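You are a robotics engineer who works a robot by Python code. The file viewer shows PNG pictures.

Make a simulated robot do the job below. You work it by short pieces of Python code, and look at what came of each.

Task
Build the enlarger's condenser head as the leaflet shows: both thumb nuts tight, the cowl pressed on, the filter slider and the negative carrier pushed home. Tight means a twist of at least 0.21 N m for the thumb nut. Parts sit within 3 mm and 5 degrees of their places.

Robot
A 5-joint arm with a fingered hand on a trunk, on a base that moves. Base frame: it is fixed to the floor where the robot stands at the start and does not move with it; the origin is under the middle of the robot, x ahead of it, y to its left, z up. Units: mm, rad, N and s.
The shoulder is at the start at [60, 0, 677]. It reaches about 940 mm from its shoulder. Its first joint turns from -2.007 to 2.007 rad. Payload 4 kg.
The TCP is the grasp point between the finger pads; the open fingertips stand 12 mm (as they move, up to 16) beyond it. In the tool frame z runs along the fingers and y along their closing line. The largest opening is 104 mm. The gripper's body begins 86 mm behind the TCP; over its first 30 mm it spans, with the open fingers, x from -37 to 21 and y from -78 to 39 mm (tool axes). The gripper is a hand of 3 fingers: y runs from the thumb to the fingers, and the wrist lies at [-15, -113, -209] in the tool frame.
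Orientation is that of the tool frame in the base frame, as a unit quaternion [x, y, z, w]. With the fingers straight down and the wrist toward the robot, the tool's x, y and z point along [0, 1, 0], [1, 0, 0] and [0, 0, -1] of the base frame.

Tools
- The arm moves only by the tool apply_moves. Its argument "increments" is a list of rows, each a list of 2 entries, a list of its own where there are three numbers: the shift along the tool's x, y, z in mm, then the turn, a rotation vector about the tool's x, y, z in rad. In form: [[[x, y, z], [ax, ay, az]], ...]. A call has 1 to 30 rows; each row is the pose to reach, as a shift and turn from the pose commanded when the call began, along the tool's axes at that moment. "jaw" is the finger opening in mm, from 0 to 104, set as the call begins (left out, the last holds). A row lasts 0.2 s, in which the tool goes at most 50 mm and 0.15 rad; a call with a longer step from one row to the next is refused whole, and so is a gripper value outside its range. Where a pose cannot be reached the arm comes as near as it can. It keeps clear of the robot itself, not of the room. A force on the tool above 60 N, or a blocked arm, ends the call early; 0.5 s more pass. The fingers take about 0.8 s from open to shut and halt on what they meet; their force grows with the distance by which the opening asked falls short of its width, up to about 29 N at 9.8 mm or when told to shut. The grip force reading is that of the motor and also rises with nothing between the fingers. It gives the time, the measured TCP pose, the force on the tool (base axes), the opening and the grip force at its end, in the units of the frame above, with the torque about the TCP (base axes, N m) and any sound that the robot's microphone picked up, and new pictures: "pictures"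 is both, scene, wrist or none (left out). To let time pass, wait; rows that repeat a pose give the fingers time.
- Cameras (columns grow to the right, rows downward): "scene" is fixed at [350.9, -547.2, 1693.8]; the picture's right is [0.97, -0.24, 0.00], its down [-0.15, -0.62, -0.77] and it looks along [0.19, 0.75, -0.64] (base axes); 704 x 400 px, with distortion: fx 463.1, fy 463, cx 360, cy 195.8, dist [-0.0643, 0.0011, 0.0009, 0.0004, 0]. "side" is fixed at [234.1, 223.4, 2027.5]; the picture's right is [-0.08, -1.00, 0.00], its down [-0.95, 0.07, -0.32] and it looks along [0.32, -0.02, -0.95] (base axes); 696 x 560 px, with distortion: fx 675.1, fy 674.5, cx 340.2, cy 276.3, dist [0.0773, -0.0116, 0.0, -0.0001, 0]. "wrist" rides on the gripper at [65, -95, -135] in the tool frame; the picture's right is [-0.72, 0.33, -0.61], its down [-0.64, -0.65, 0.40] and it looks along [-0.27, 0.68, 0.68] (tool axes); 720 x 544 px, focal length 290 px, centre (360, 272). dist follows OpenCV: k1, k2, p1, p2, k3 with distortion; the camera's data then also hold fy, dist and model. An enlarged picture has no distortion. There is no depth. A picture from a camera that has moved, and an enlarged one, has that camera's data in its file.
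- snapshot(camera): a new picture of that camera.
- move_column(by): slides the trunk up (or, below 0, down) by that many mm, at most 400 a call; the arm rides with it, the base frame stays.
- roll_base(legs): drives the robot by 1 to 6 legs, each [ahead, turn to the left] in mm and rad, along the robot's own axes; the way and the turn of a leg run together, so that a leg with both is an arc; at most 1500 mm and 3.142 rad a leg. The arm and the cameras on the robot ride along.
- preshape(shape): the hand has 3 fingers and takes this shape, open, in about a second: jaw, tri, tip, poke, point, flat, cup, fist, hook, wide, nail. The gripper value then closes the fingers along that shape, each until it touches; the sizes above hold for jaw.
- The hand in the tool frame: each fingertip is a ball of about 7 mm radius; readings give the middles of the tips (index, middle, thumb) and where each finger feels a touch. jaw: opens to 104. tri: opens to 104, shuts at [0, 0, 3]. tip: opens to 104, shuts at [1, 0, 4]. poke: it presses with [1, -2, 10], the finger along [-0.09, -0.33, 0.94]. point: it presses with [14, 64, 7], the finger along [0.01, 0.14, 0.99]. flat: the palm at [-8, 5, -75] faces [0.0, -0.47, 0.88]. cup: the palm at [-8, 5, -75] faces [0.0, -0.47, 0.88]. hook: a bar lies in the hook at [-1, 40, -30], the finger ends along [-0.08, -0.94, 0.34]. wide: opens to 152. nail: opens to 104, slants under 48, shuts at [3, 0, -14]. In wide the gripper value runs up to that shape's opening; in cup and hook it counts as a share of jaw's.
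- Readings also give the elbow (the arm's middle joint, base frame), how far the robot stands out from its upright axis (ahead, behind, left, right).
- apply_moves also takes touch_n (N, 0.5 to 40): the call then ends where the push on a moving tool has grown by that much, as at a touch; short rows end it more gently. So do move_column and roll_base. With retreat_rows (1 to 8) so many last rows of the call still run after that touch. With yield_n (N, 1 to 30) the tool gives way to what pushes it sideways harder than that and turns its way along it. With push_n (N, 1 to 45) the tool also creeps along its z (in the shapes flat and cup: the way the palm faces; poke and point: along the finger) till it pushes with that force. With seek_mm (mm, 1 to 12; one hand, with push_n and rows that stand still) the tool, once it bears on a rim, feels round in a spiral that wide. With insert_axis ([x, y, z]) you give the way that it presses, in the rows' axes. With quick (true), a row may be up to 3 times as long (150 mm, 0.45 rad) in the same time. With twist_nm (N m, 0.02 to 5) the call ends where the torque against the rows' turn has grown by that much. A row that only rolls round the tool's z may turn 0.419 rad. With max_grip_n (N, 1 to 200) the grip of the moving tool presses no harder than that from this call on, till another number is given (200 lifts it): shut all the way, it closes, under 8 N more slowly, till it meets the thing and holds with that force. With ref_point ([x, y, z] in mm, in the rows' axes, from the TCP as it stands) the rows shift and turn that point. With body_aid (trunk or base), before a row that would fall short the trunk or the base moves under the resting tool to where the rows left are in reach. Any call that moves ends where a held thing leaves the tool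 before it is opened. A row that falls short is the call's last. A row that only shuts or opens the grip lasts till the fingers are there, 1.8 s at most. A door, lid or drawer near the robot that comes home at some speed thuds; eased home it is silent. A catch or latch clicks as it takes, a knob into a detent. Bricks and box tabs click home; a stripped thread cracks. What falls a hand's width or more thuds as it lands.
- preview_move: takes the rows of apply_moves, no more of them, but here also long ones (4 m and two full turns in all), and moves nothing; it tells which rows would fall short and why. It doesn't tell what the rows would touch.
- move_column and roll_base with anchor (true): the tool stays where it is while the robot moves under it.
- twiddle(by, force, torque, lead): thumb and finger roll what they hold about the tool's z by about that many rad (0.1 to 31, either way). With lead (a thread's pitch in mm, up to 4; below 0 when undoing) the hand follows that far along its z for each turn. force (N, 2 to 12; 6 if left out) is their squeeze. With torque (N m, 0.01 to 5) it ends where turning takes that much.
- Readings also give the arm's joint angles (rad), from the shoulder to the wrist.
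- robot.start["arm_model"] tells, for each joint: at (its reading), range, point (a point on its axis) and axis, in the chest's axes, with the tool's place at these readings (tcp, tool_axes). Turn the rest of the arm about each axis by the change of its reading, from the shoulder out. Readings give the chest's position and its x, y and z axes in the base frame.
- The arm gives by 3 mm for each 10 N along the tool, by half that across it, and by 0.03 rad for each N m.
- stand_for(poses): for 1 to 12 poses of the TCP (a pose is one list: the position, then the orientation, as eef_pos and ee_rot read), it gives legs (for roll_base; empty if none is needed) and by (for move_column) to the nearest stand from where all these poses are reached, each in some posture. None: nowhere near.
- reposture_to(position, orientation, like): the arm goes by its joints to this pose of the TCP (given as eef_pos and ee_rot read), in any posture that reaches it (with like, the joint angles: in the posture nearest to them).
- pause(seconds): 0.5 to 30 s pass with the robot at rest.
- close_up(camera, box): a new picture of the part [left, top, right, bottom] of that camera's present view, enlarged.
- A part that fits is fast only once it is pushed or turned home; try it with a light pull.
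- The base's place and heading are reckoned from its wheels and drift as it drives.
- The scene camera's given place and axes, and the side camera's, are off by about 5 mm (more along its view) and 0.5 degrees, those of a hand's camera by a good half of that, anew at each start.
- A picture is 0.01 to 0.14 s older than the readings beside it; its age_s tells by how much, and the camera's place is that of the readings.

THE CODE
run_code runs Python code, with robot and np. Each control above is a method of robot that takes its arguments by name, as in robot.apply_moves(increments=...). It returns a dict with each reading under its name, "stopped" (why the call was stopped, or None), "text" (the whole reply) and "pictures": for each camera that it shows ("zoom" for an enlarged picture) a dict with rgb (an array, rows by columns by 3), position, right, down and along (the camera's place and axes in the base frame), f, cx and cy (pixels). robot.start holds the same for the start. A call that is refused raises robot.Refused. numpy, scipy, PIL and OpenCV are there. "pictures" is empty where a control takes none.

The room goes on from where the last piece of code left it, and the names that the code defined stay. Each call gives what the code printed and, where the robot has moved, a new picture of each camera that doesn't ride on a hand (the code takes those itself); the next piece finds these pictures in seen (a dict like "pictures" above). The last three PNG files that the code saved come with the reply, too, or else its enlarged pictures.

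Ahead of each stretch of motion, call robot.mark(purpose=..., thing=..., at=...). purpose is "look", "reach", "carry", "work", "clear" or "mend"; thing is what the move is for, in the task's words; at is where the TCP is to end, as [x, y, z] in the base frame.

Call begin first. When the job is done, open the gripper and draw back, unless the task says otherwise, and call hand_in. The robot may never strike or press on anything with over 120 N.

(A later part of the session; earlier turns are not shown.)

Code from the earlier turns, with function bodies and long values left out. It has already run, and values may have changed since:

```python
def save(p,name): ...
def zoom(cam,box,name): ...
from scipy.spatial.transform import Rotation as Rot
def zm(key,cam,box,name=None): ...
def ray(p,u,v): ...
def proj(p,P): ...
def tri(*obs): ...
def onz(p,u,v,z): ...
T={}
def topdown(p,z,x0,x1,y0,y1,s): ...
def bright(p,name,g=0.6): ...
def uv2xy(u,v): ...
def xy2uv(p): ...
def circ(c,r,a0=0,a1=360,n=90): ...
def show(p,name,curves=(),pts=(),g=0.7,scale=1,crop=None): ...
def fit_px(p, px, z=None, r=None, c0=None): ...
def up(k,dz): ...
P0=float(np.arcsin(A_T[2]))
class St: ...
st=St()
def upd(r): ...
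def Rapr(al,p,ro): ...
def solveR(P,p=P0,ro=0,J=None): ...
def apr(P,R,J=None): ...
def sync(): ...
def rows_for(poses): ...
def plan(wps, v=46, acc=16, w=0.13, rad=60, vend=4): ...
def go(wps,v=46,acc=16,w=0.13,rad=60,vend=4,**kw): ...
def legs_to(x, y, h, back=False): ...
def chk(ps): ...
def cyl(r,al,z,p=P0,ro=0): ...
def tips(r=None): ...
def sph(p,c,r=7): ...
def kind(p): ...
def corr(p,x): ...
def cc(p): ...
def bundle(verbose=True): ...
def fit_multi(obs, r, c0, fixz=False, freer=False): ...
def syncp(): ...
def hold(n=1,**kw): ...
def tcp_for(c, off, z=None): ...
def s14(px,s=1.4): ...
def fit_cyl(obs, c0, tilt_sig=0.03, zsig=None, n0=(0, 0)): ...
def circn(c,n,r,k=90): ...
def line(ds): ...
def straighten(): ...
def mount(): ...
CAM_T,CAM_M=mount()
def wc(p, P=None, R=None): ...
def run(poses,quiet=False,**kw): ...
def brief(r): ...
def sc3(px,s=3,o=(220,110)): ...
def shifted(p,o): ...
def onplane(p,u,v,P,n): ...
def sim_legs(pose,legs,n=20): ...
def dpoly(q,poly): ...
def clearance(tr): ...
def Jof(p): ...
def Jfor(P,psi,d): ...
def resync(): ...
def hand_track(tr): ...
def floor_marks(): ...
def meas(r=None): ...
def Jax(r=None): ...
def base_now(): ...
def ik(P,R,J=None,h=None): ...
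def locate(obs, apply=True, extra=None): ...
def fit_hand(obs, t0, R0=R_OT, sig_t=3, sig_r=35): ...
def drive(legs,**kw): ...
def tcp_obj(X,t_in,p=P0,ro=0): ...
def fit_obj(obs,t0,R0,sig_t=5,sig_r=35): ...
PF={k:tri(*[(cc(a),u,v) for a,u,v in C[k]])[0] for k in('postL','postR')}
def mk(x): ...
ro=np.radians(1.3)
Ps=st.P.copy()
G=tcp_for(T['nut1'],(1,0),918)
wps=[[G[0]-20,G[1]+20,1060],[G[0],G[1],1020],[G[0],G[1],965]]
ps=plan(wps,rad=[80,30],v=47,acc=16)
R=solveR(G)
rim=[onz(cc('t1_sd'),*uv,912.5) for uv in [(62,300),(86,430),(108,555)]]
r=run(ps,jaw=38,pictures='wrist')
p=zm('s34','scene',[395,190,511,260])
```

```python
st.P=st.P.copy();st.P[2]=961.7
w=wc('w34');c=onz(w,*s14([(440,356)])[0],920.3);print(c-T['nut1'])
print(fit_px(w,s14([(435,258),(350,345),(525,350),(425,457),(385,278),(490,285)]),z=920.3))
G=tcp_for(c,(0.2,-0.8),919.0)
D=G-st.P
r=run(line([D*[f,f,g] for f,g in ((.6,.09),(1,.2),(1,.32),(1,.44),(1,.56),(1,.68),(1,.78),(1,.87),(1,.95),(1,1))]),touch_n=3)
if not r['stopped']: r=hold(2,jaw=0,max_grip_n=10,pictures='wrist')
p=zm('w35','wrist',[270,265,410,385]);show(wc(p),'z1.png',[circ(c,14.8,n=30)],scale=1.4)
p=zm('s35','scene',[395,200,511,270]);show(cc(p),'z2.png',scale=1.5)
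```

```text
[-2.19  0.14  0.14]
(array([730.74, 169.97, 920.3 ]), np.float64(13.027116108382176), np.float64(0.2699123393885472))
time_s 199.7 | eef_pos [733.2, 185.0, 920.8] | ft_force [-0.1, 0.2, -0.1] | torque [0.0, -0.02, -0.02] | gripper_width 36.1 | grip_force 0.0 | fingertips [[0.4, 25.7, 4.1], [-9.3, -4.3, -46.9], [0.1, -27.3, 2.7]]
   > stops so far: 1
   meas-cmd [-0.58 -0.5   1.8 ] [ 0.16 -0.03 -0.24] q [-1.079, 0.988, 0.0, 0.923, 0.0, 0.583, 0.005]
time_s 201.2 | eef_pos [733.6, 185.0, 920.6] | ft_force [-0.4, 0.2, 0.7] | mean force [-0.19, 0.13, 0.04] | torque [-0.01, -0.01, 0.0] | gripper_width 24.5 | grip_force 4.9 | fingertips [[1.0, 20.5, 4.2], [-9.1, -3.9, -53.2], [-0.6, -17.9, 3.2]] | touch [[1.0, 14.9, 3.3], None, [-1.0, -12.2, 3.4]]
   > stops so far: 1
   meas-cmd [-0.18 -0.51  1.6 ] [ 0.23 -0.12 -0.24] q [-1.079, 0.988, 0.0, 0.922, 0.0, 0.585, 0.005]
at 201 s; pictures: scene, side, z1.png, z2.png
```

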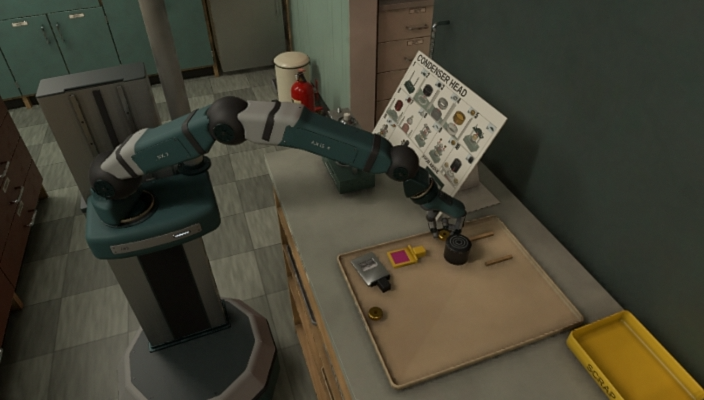

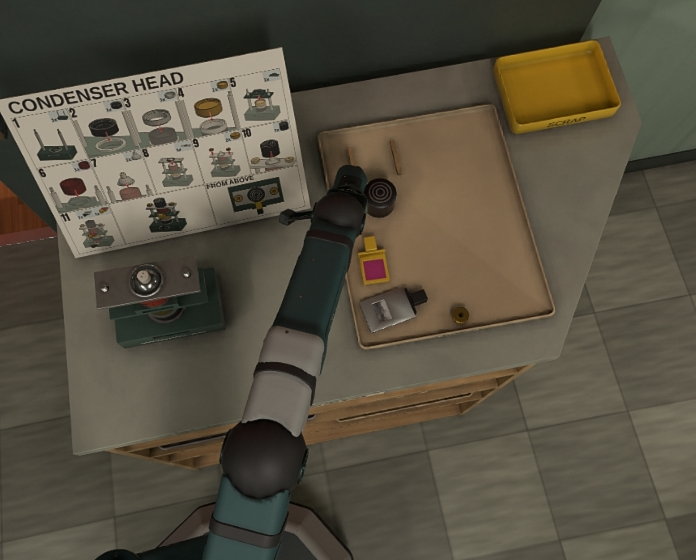

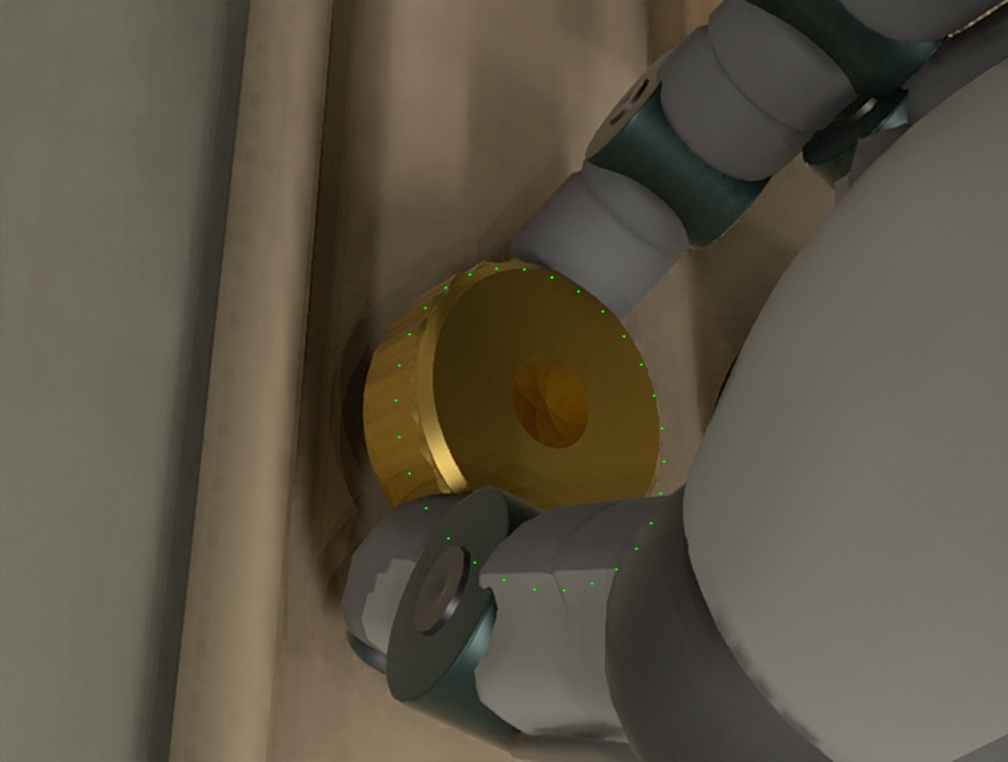

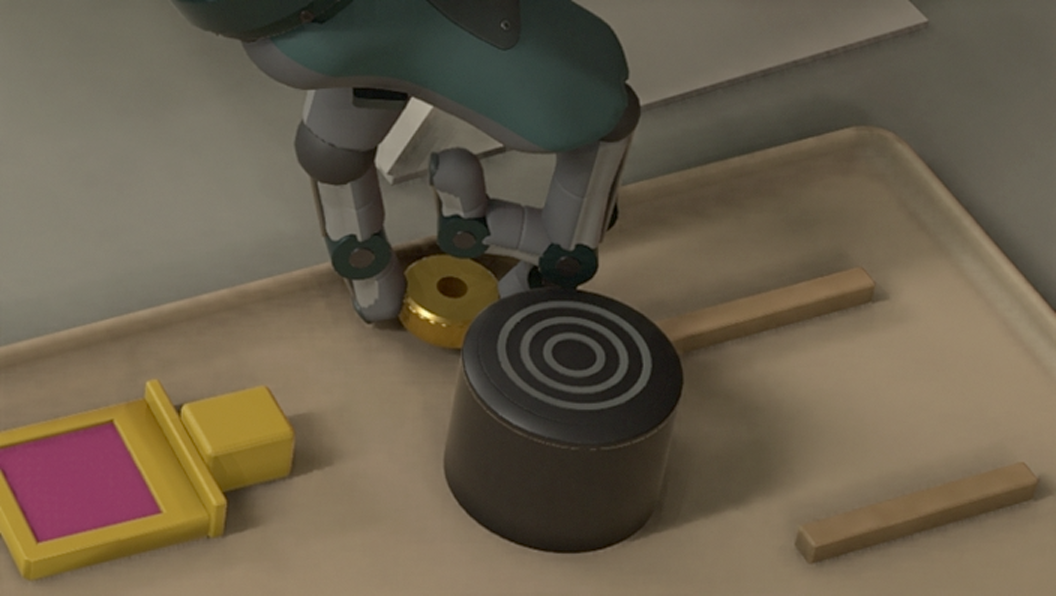

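```python
robot.mark(purpose='carry',thing='thumb nut',at=[562,542,1095])
r=go([st.P+[0,0,60]],v=16,acc=5,vend=10,pictures='wrist')
p=zm('w36','wrist',[280,275,400,385]);show(p,'z1.png',scale=1.4)
p=zm('s36','scene',[395,185,511,255]);show(cc(p),'z2.png',scale=3,crop=(200,100,440,300))
```

```text
time_s 202.9 | eef_pos [731.7, 184.4, 979.4] | ft_force [0.3, 0.0, -0.3] | torque [0.0, -0.01, 0.0] | gripper_width 23.6 | grip_force 4.6 | fingertips [[0.1, 19.1, 4.7], [-8.7, -3.0, -56.8], [-0.3, -19.4, 3.0]] | touch [[1.6, 15.1, 3.9], None, [-1.5, -13.2, 2.5]]
   > stops so far: 1
   meas-cmd [-2.09 -1.08  0.4 ] [ 0.16 -0.03 -0.24] q [-1.079, 0.942, 0.0, 0.84, 0.0, 0.714, 0.005]
at 203 s; pictures: scene, side, z1.png, z2.png
```

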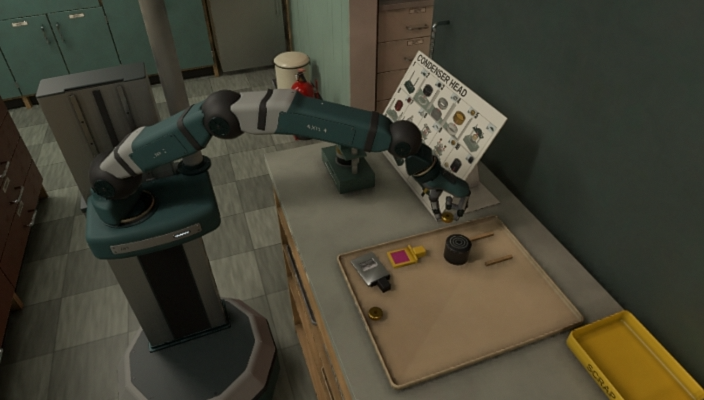

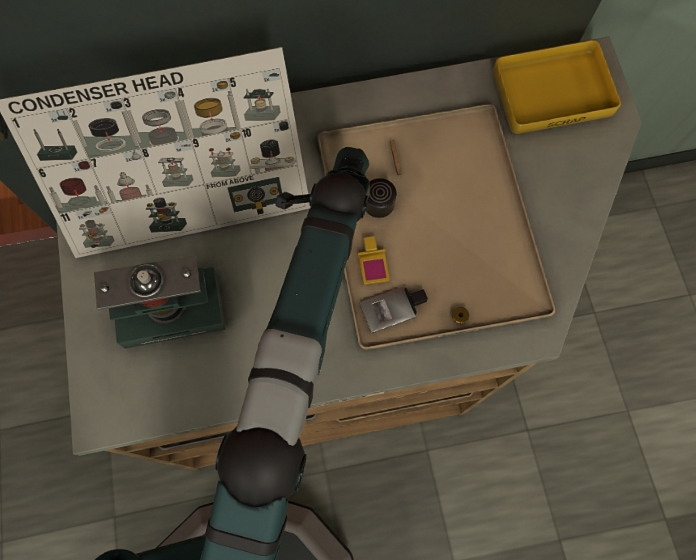

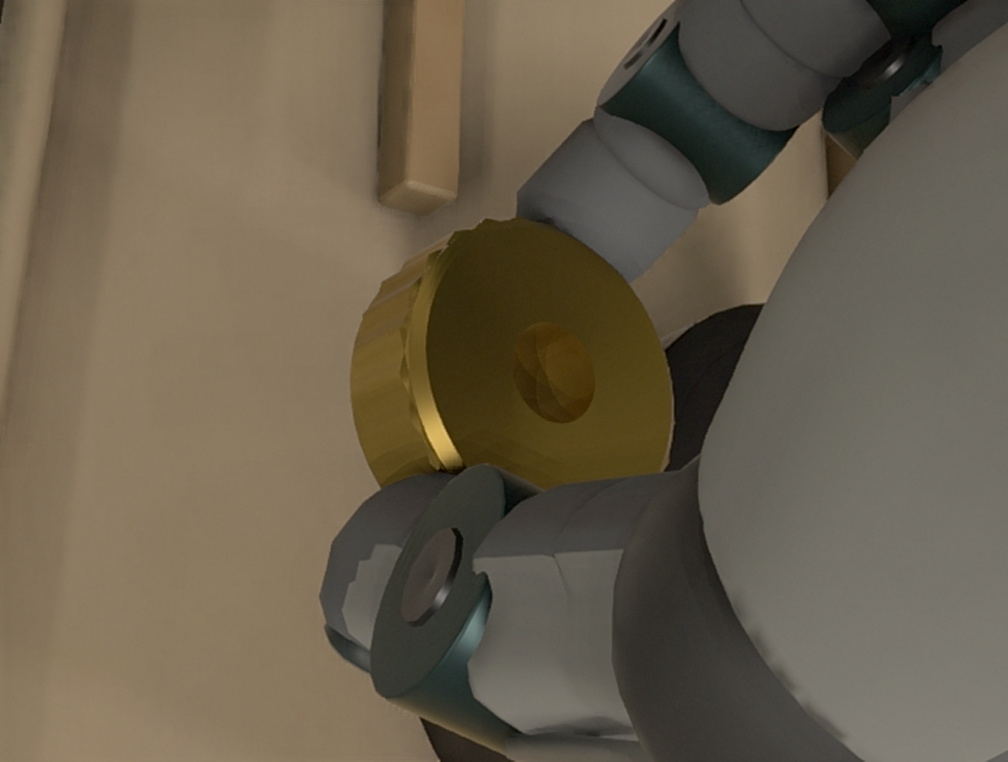

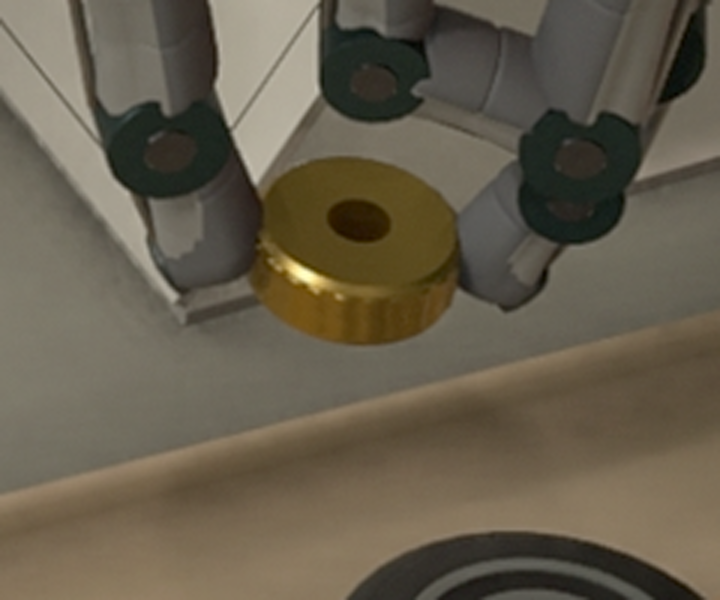

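```python
w=wc('w36')
NUTW=[(427,350),(520,220),(673,410),(600,257),(455,445),(450,255),(655,330)]
def fit_nut(w,top,hole,bot,extra=()):
    c,n=fit_cyl([(w,s14(top),13.0,0),(w,s14(hole),4.15,0),(w,s14(bot),14.6,9.5)]+list(extra),st.P+[0,0,1],zsig=1.5,tilt_sig=0.2)
    print('in tool',st.R.T@(c-st.P),'axis in tool deg',np.degrees(st.R.T@n)[:2]);return c,n
c,n=fit_nut(w,NUTW,[(513,365),(595,380),(547,322),(562,422)],[(351,380),(365,315),(375,470)])
o=(200,100);hs=onz(cc('s36'),*sc3([(359,220)],3,o)[0],c[2]);s_=shifted(cc('s36'),c-hs);print(c-hs)
show(w,'z1.png',[circn(c,n,13,60),circn(c-9.5*n,n,14.6,60),circn(c,n,4.15,20)],scale=1.4)
show(s_,'z2.png',[circn(c,n,13,60),circn(c-9.5*n,n,14.6,60),circ(c,13,n=60)],scale=3,crop=(200,100,440,300))
```

```text
cyl [734.33 167.51 978.29] tilt deg [ 2.13 -0.25] sd [0.47 0.53 0.88] maxres 0.52
in tool [-1.17  3.42  0.71] axis in tool deg [0.46 2.09]
[-1.53 -2.41  0.  ]
at 203 s; pictures: z1.png, z2.png
```

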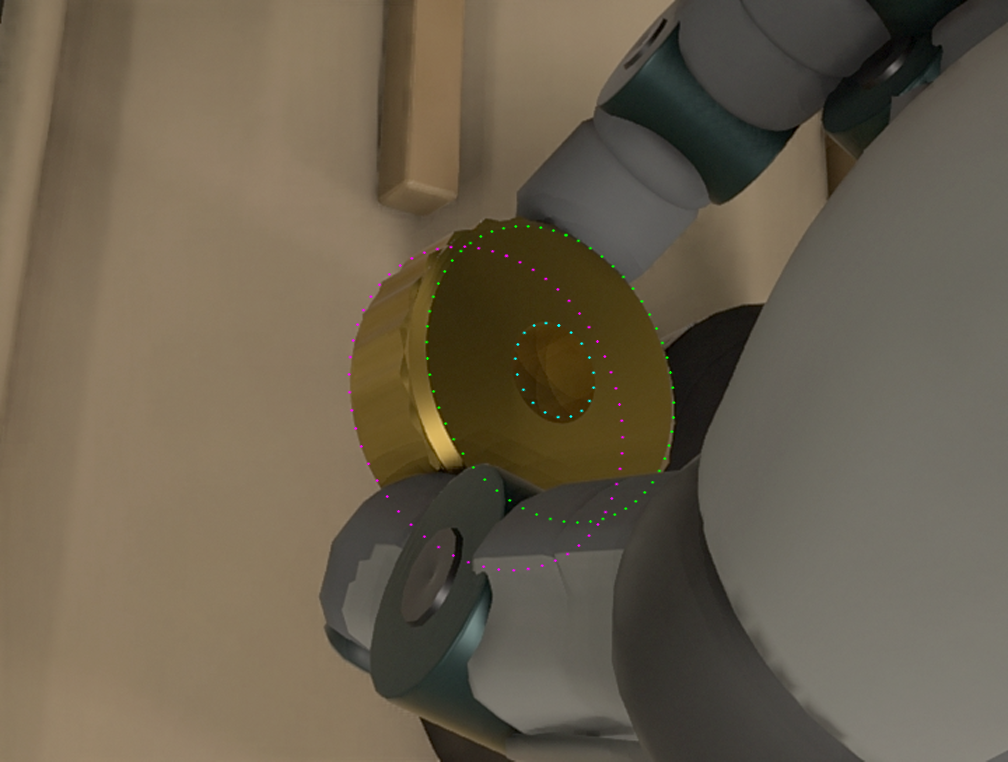

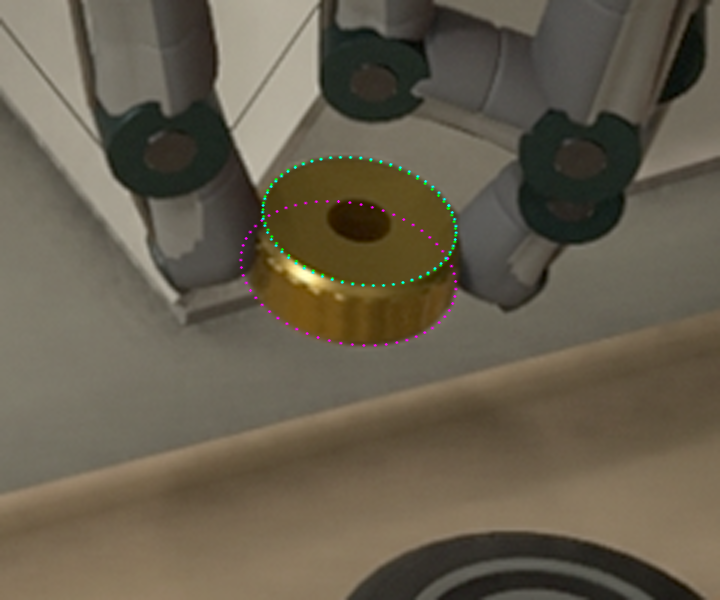

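```python
tn=np.array([-0.6,2.6,-0.5])
P,R=tcp_obj(np.r_[T['postL'][:2],1104],tn)
wps=[st.P+[-25,15,75],[585,400,1138],[P[0],P[1],1135],P]
ps=plan(wps,rad=[60,90,20],v=40,acc=9,vend=3); chk(ps)
r=run(ps,pictures='wrist')
p=zm('w37','wrist',[255,275,405,405]);show(wc(p),'z1.png',pts=[T['postL']],scale=1.4)
p=zm('s37','scene',[290,75,406,145]);show(cc(p),'z2.png',scale=4,crop=(200,60,420,280))
p=zm('w37b','wrist',[170,230,520,544]);show(wc(p),'z3.png',pts=[T[k] for k in('postL','postR','bFL','bFR','AgNR','AgFR','AgbNR','AgbFR')],scale=1.4)
```

```text
n 18 qmin [-1.63  0.2   0.84  0.63 -0.  ] qmax [-1.08  0.93  1.65  0.76  0.  ] True
time_s 206.9 | eef_pos [553.3, 554.6, 1104.9] | ft_force [0.0, -0.1, -0.4] | torque [0.01, 0.02, -0.02] | gripper_width 23.6 | grip_force 4.3 | fingertips [[0.1, 19.1, 4.7], [-9.0, -3.4, -55.3], [-0.3, -19.4, 3.0]] | touch [[1.0, 15.4, 4.0], None, [-1.3, -12.9, 2.8]]
   > stops so far: 1
   meas-cmd [-1.51 -0.29  1.4 ] [0.07 0.09 0.03] q [-1.627, 0.215, 0.0, 1.648, 0.0, 0.635, 0.003]
at 207 s; pictures: scene, side, z1.png, z2.png, z3.png
```

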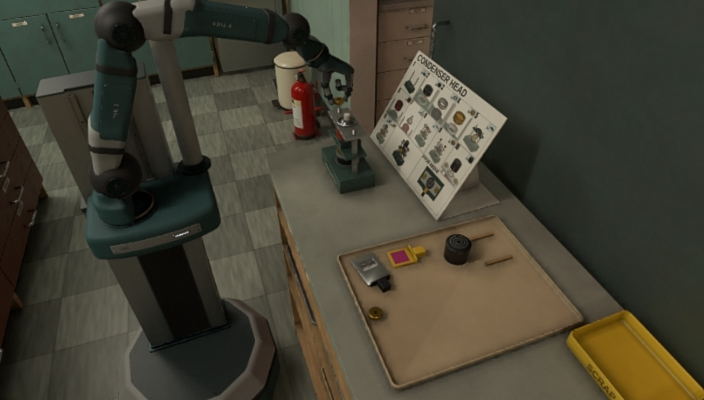

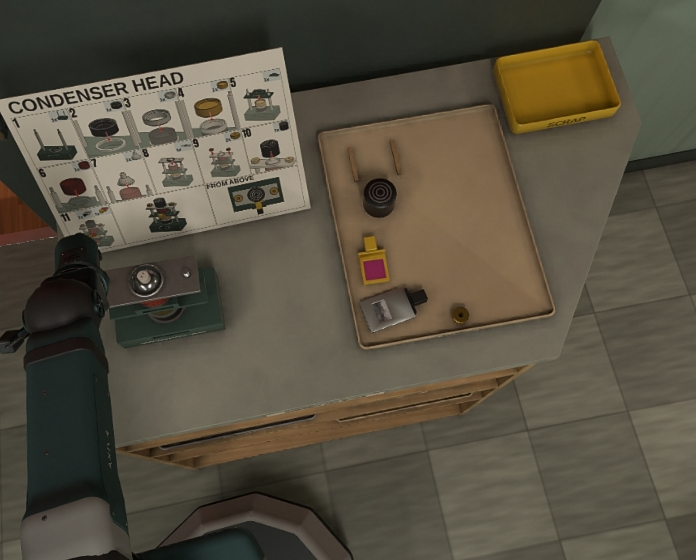

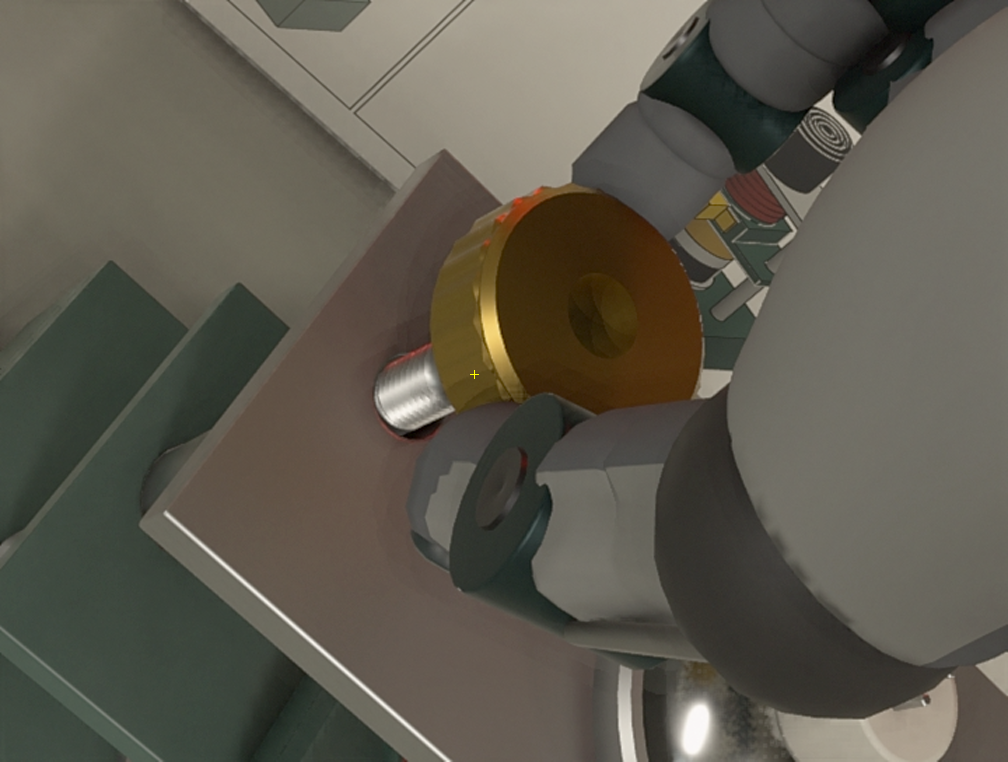

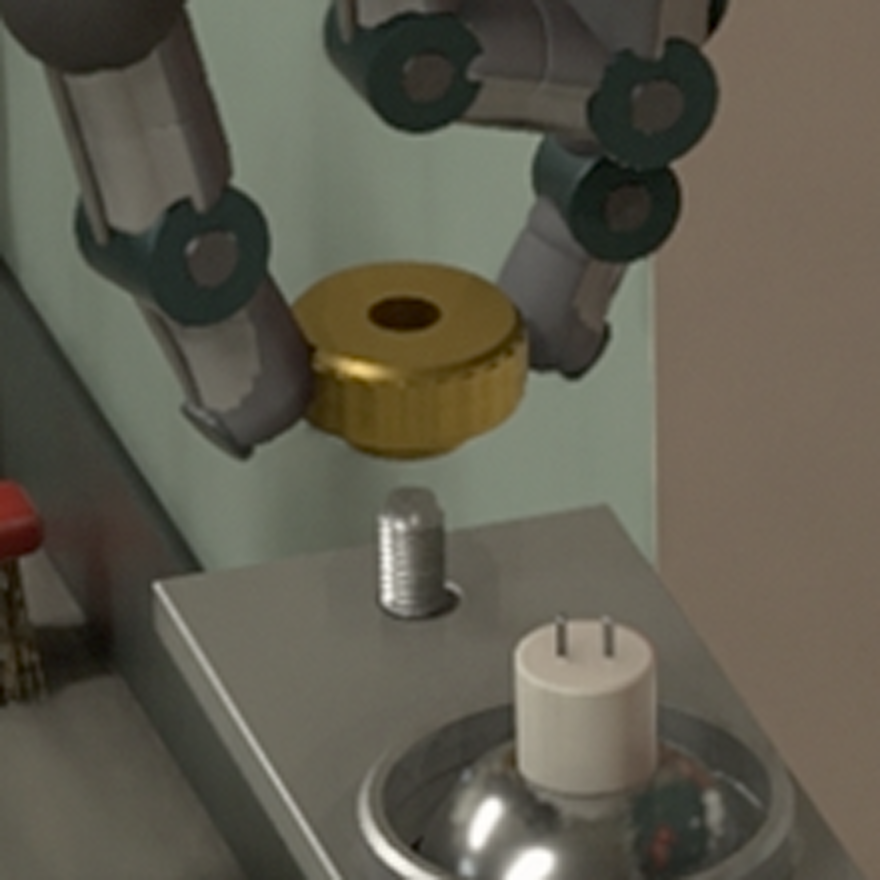

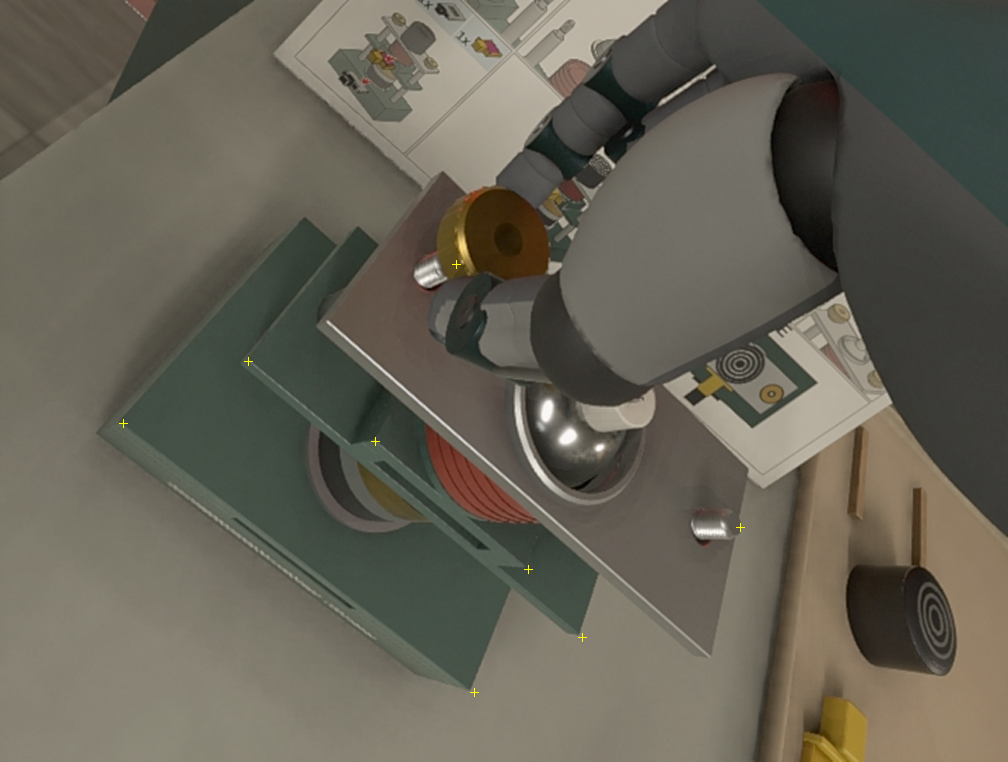

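```python
w=wc('w37');s_=cc('s37');o=(200,60)
pb=np.r_[PF['postL'][:2],1066.3]
pw=fit_cyl([(w,s14([(377,392),(392,366),(392,425)]),4.0,0)],np.r_[T['postL'][:2],1064.8],tilt_sig=1e-4,zsig=0.01)[0]
s_=shifted(s_,pw-pb)
print('post in scene',(proj(s_,pw)-o+0.5)*4-0.5,(proj(s_,pw+[0,0,13.8])-o+0.5)*4-0.5)
nt,e=tri((w,*s14([(603,315)])[0]),(s_,*sc3([(404,313)],4,o)[0]));print('nut top',nt,e,'in tool',st.R.T@(nt-st.P),'offset',pw-nt)
show(w,'z1.png',[circ(nt,13,n=50),circ(nt-[0,0,9.5],14.6,n=50),circ(pw,4,n=20),circ(nt-[0,0,16],8,n=30)],scale=1.4)
show(s_,'z2.png',[circ(nt,13,n=50),circ(nt-[0,0,9.5],14.6,n=50),circ(pw,4,n=20),circ(nt-[0,0,16],8,n=30)],scale=4,crop=(200,60,420,280))
```

```text
cyl [ 562.46  542.9  1064.8 ] tilt deg [0. 0.] sd [0.21 0.2  0.01] maxres 0.01
post in scene [[416.87 604.59]] [[413.74 502.3 ]]
nut top [ 561.64  542.18 1103.85] [0.2, 0.2] in tool [-0.61  2.5  -0.35] offset [  0.82   0.72 -39.05]
at 207 s; pictures: z1.png, z2.png
```

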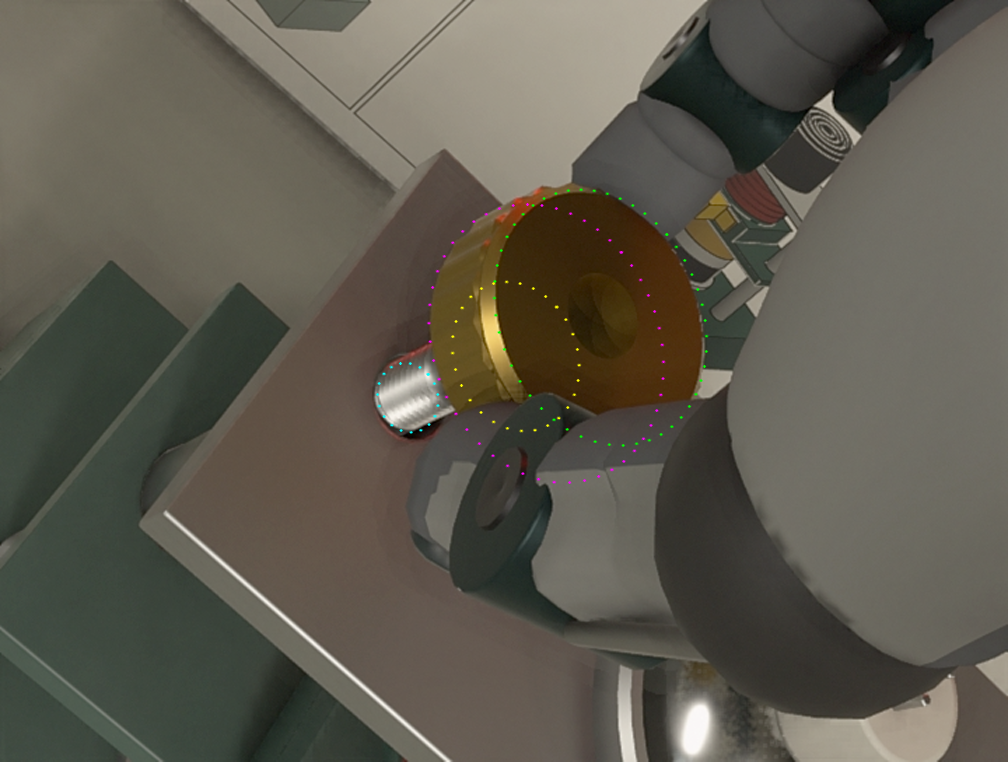

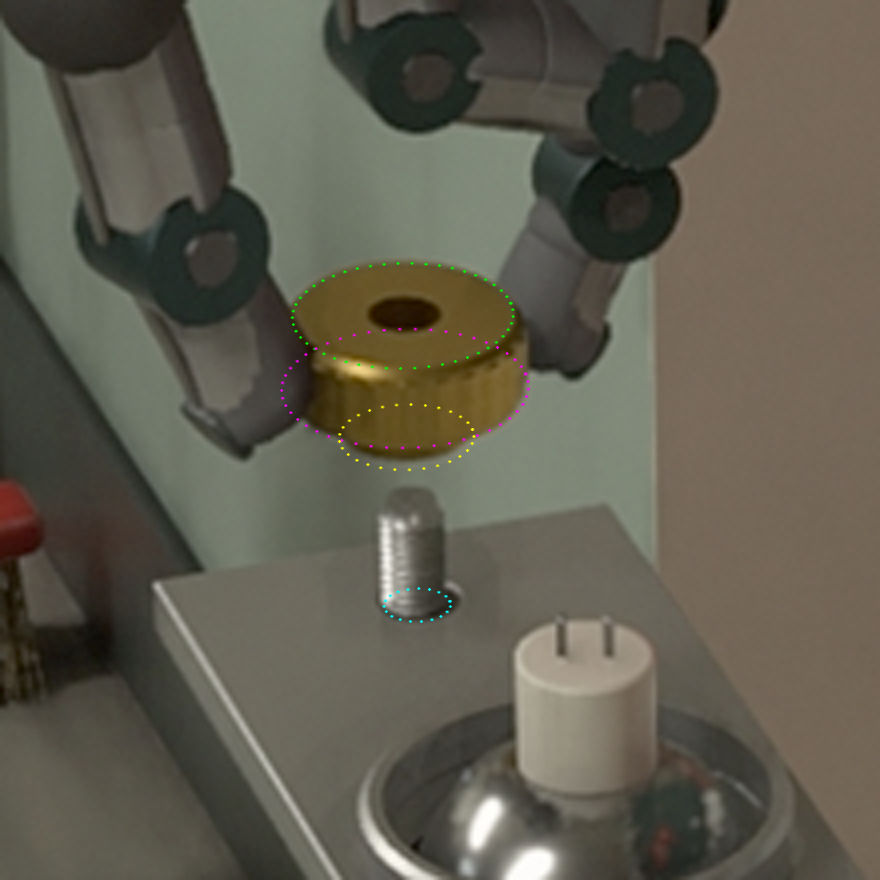

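```python
e=np.array([0.55,0.7]);z0=st.P[2]
r=run(line([[*e,-z] for z in (3,6,8.5,10,11.5,13,14.5,16,17.5,19)]),touch_n=2.5,pictures='wrist');print('went',z0-st.P[2])
p=zm('w38','wrist',[255,275,405,405]);show(p,'z1.png',scale=1.4)
p=zm('s38','scene',[290,75,406,145]);show(cc(p),'z2.png',scale=4,crop=(200,60,420,280))
```

```text
time_s 209.3 | eef_pos [554.8, 555.6, 1086.8] | ft_force [-0.5, 0.2, 0.8] | torque [0.0, 0.01, 0.0] | gripper_width 23.6 | grip_force 4.6 | fingertips [[0.1, 19.1, 4.7], [-9.0, -3.4, -55.3], [-0.3, -19.4, 3.0]] | touch [[1.0, 15.2, 4.1], None, [0.0, -13.0, 3.0]]
   > stops so far: 1
   meas-cmd [-0.54 -0.02  2.3 ] [ 0.08  0.09 -0.02] q [-1.627, 0.227, 0.0, 1.682, 0.0, 0.586, 0.003]
went 19.0
at 209 s; pictures: scene, side, z1.png, z2.png
```

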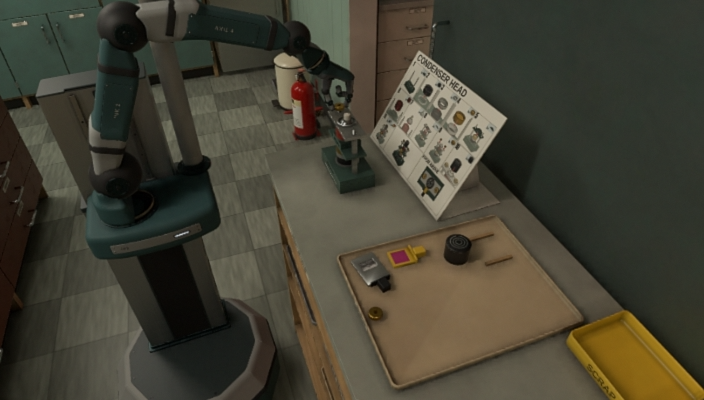

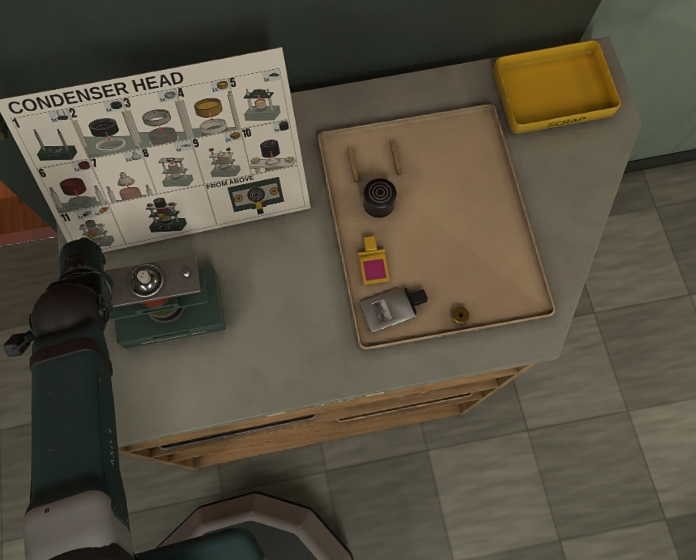

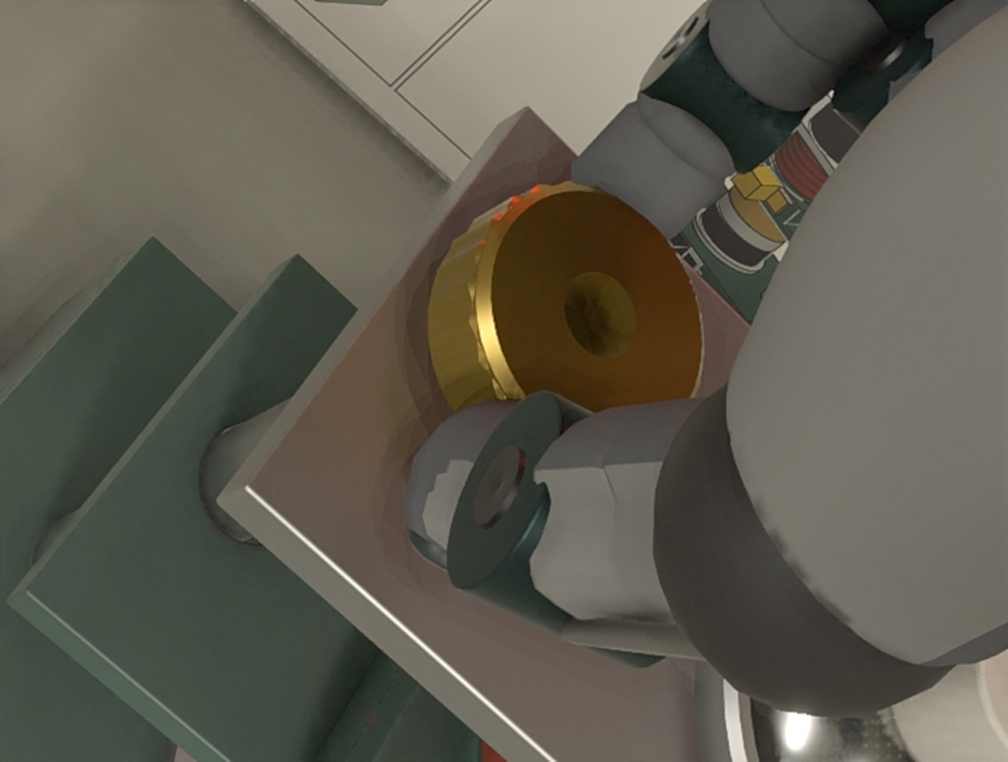

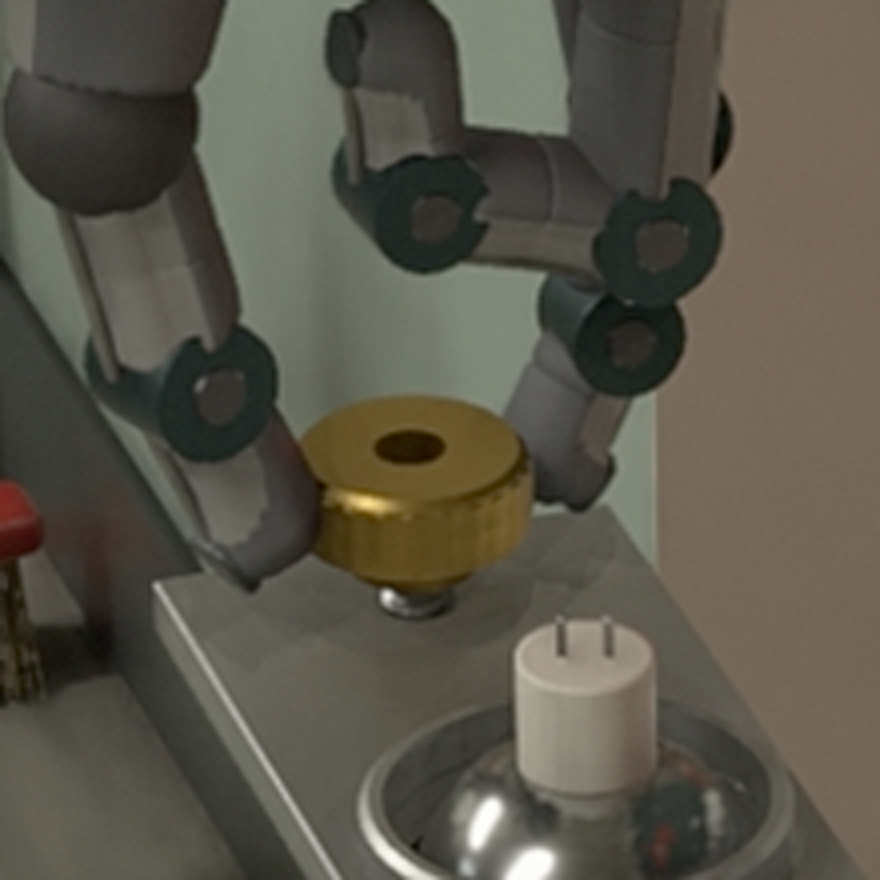

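```python
robot.mark(purpose='work',thing='thumb nut',at=[float(x) for x in st.P-[0,0,6]])
def tw(**kw):
    P0_=meas()[0];r=upd(robot.twiddle(**kw));brief(r);P,R=meas();print('   moved',P-P0_,'rot',np.degrees(Rot.from_matrix(R@st.R.T).as_rotvec()));st.P=st.P+(P-P0_)*[0,0,1];return r
r=tw(by=6.28,force=6,torque=0.25,lead=1.25)
p=zm('w39','wrist',[255,275,405,405]);show(p,'z1.png',scale=1.4)
p=zm('s39','scene',[290,75,406,145]);show(cc(p),'z2.png',scale=4,crop=(200,60,420,280))
```

```text
time_s 229.8 | eef_pos [555.4, 555.3, 1084.4] | ft_force [0.5, -0.1, 0.7] | torque [0.0, -0.01, 0.0] | gripper_width 30.3 | grip_force 0.0 | fingertips [[4.6, 22.9, 5.4], [-9.8, -2.9, -49.1], [-4.8, -22.0, 3.5]]
   > stops so far: 1
   > fingers rolled: 6.301
   > strokes: 10
   moved [ 0.59 -0.31 -2.4 ] rot [ 0.08  0.09 -0.02]
at 230 s; pictures: scene, side, z1.png, z2.png
```

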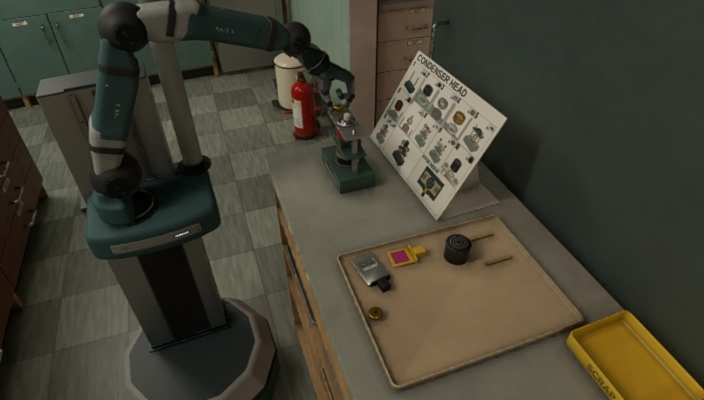

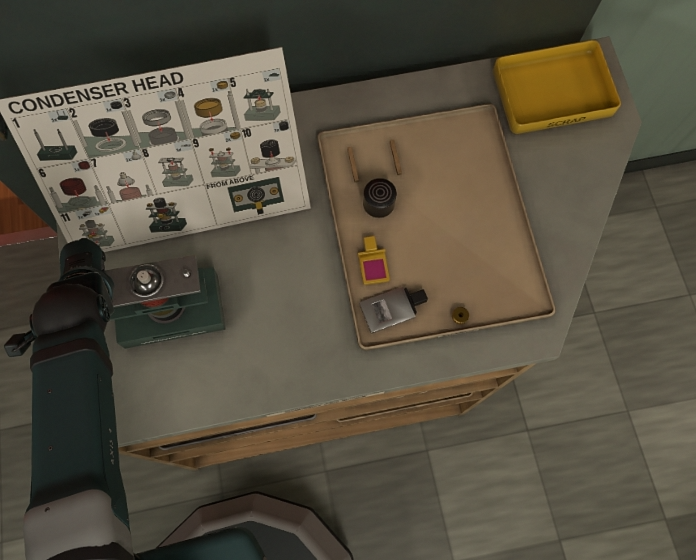

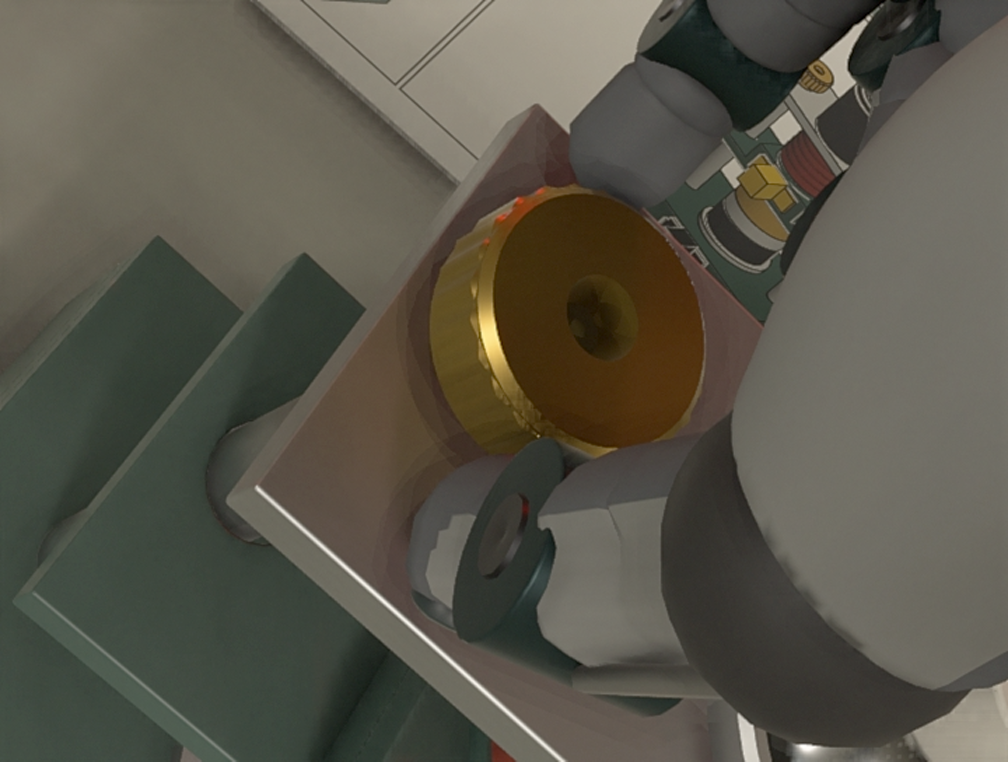

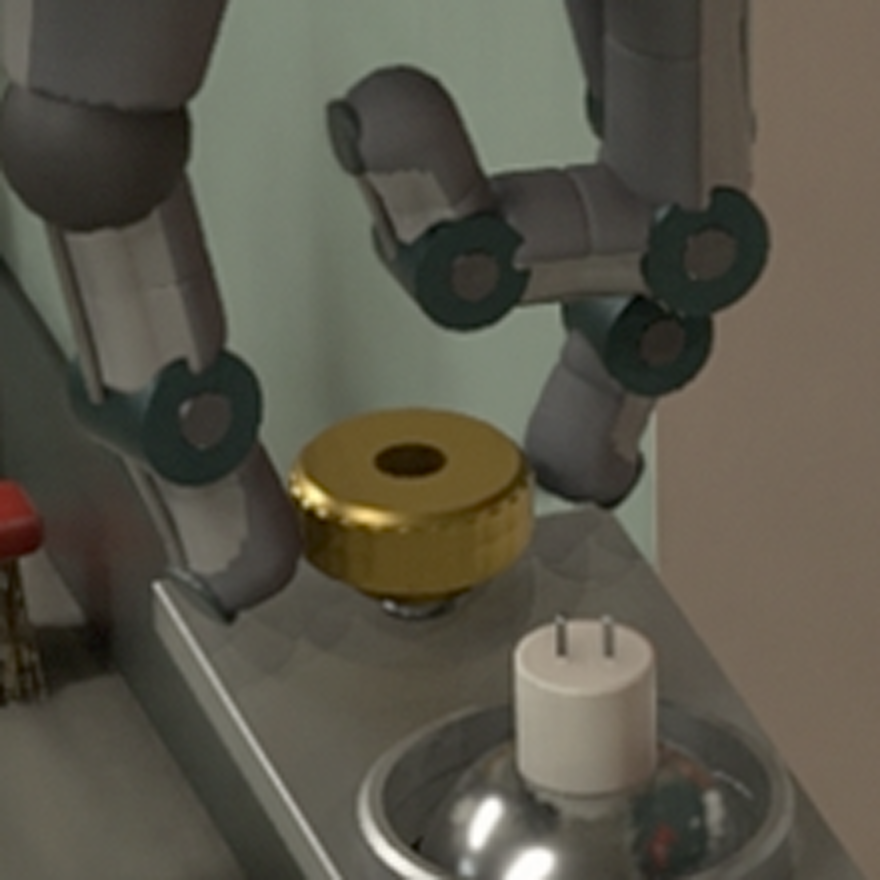

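```python
r=tw(by=25,force=6,torque=0.28,lead=1.6)
p=zm('w40','wrist',[255,275,405,405]);show(p,'z1.png',scale=1.4)
p=zm('s40','scene',[290,75,406,145]);show(cc(p),'z2.png',scale=4,crop=(200,60,420,280))
```

```text
stopped the wrist has no room to roll | time_s 272.8 | eef_pos [556.4, 555.2, 1078.4] | ft_force [0.2, -0.6, 4.7] | mean force [-0.04, -0.06, 3.96] | torque [0.02, -0.05, -0.01] | gripper_width 22.6 | grip_force 8.8 | fingertips [[0.0, 17.8, 4.4], [-8.4, -1.8, -57.9], [0.3, -19.6, 3.2]] | touch [[0.4, 16.1, 7.5], None, [0.1, -13.6, 3.7]]
   > stops so far: 1
   > fingers rolled: 13.247
   > strokes: 18
   moved [ 1.   -0.12 -6.  ] rot [ 0.1  -0.07 -0.18]
at 273 s; pictures: scene, side, z1.png, z2.png
```

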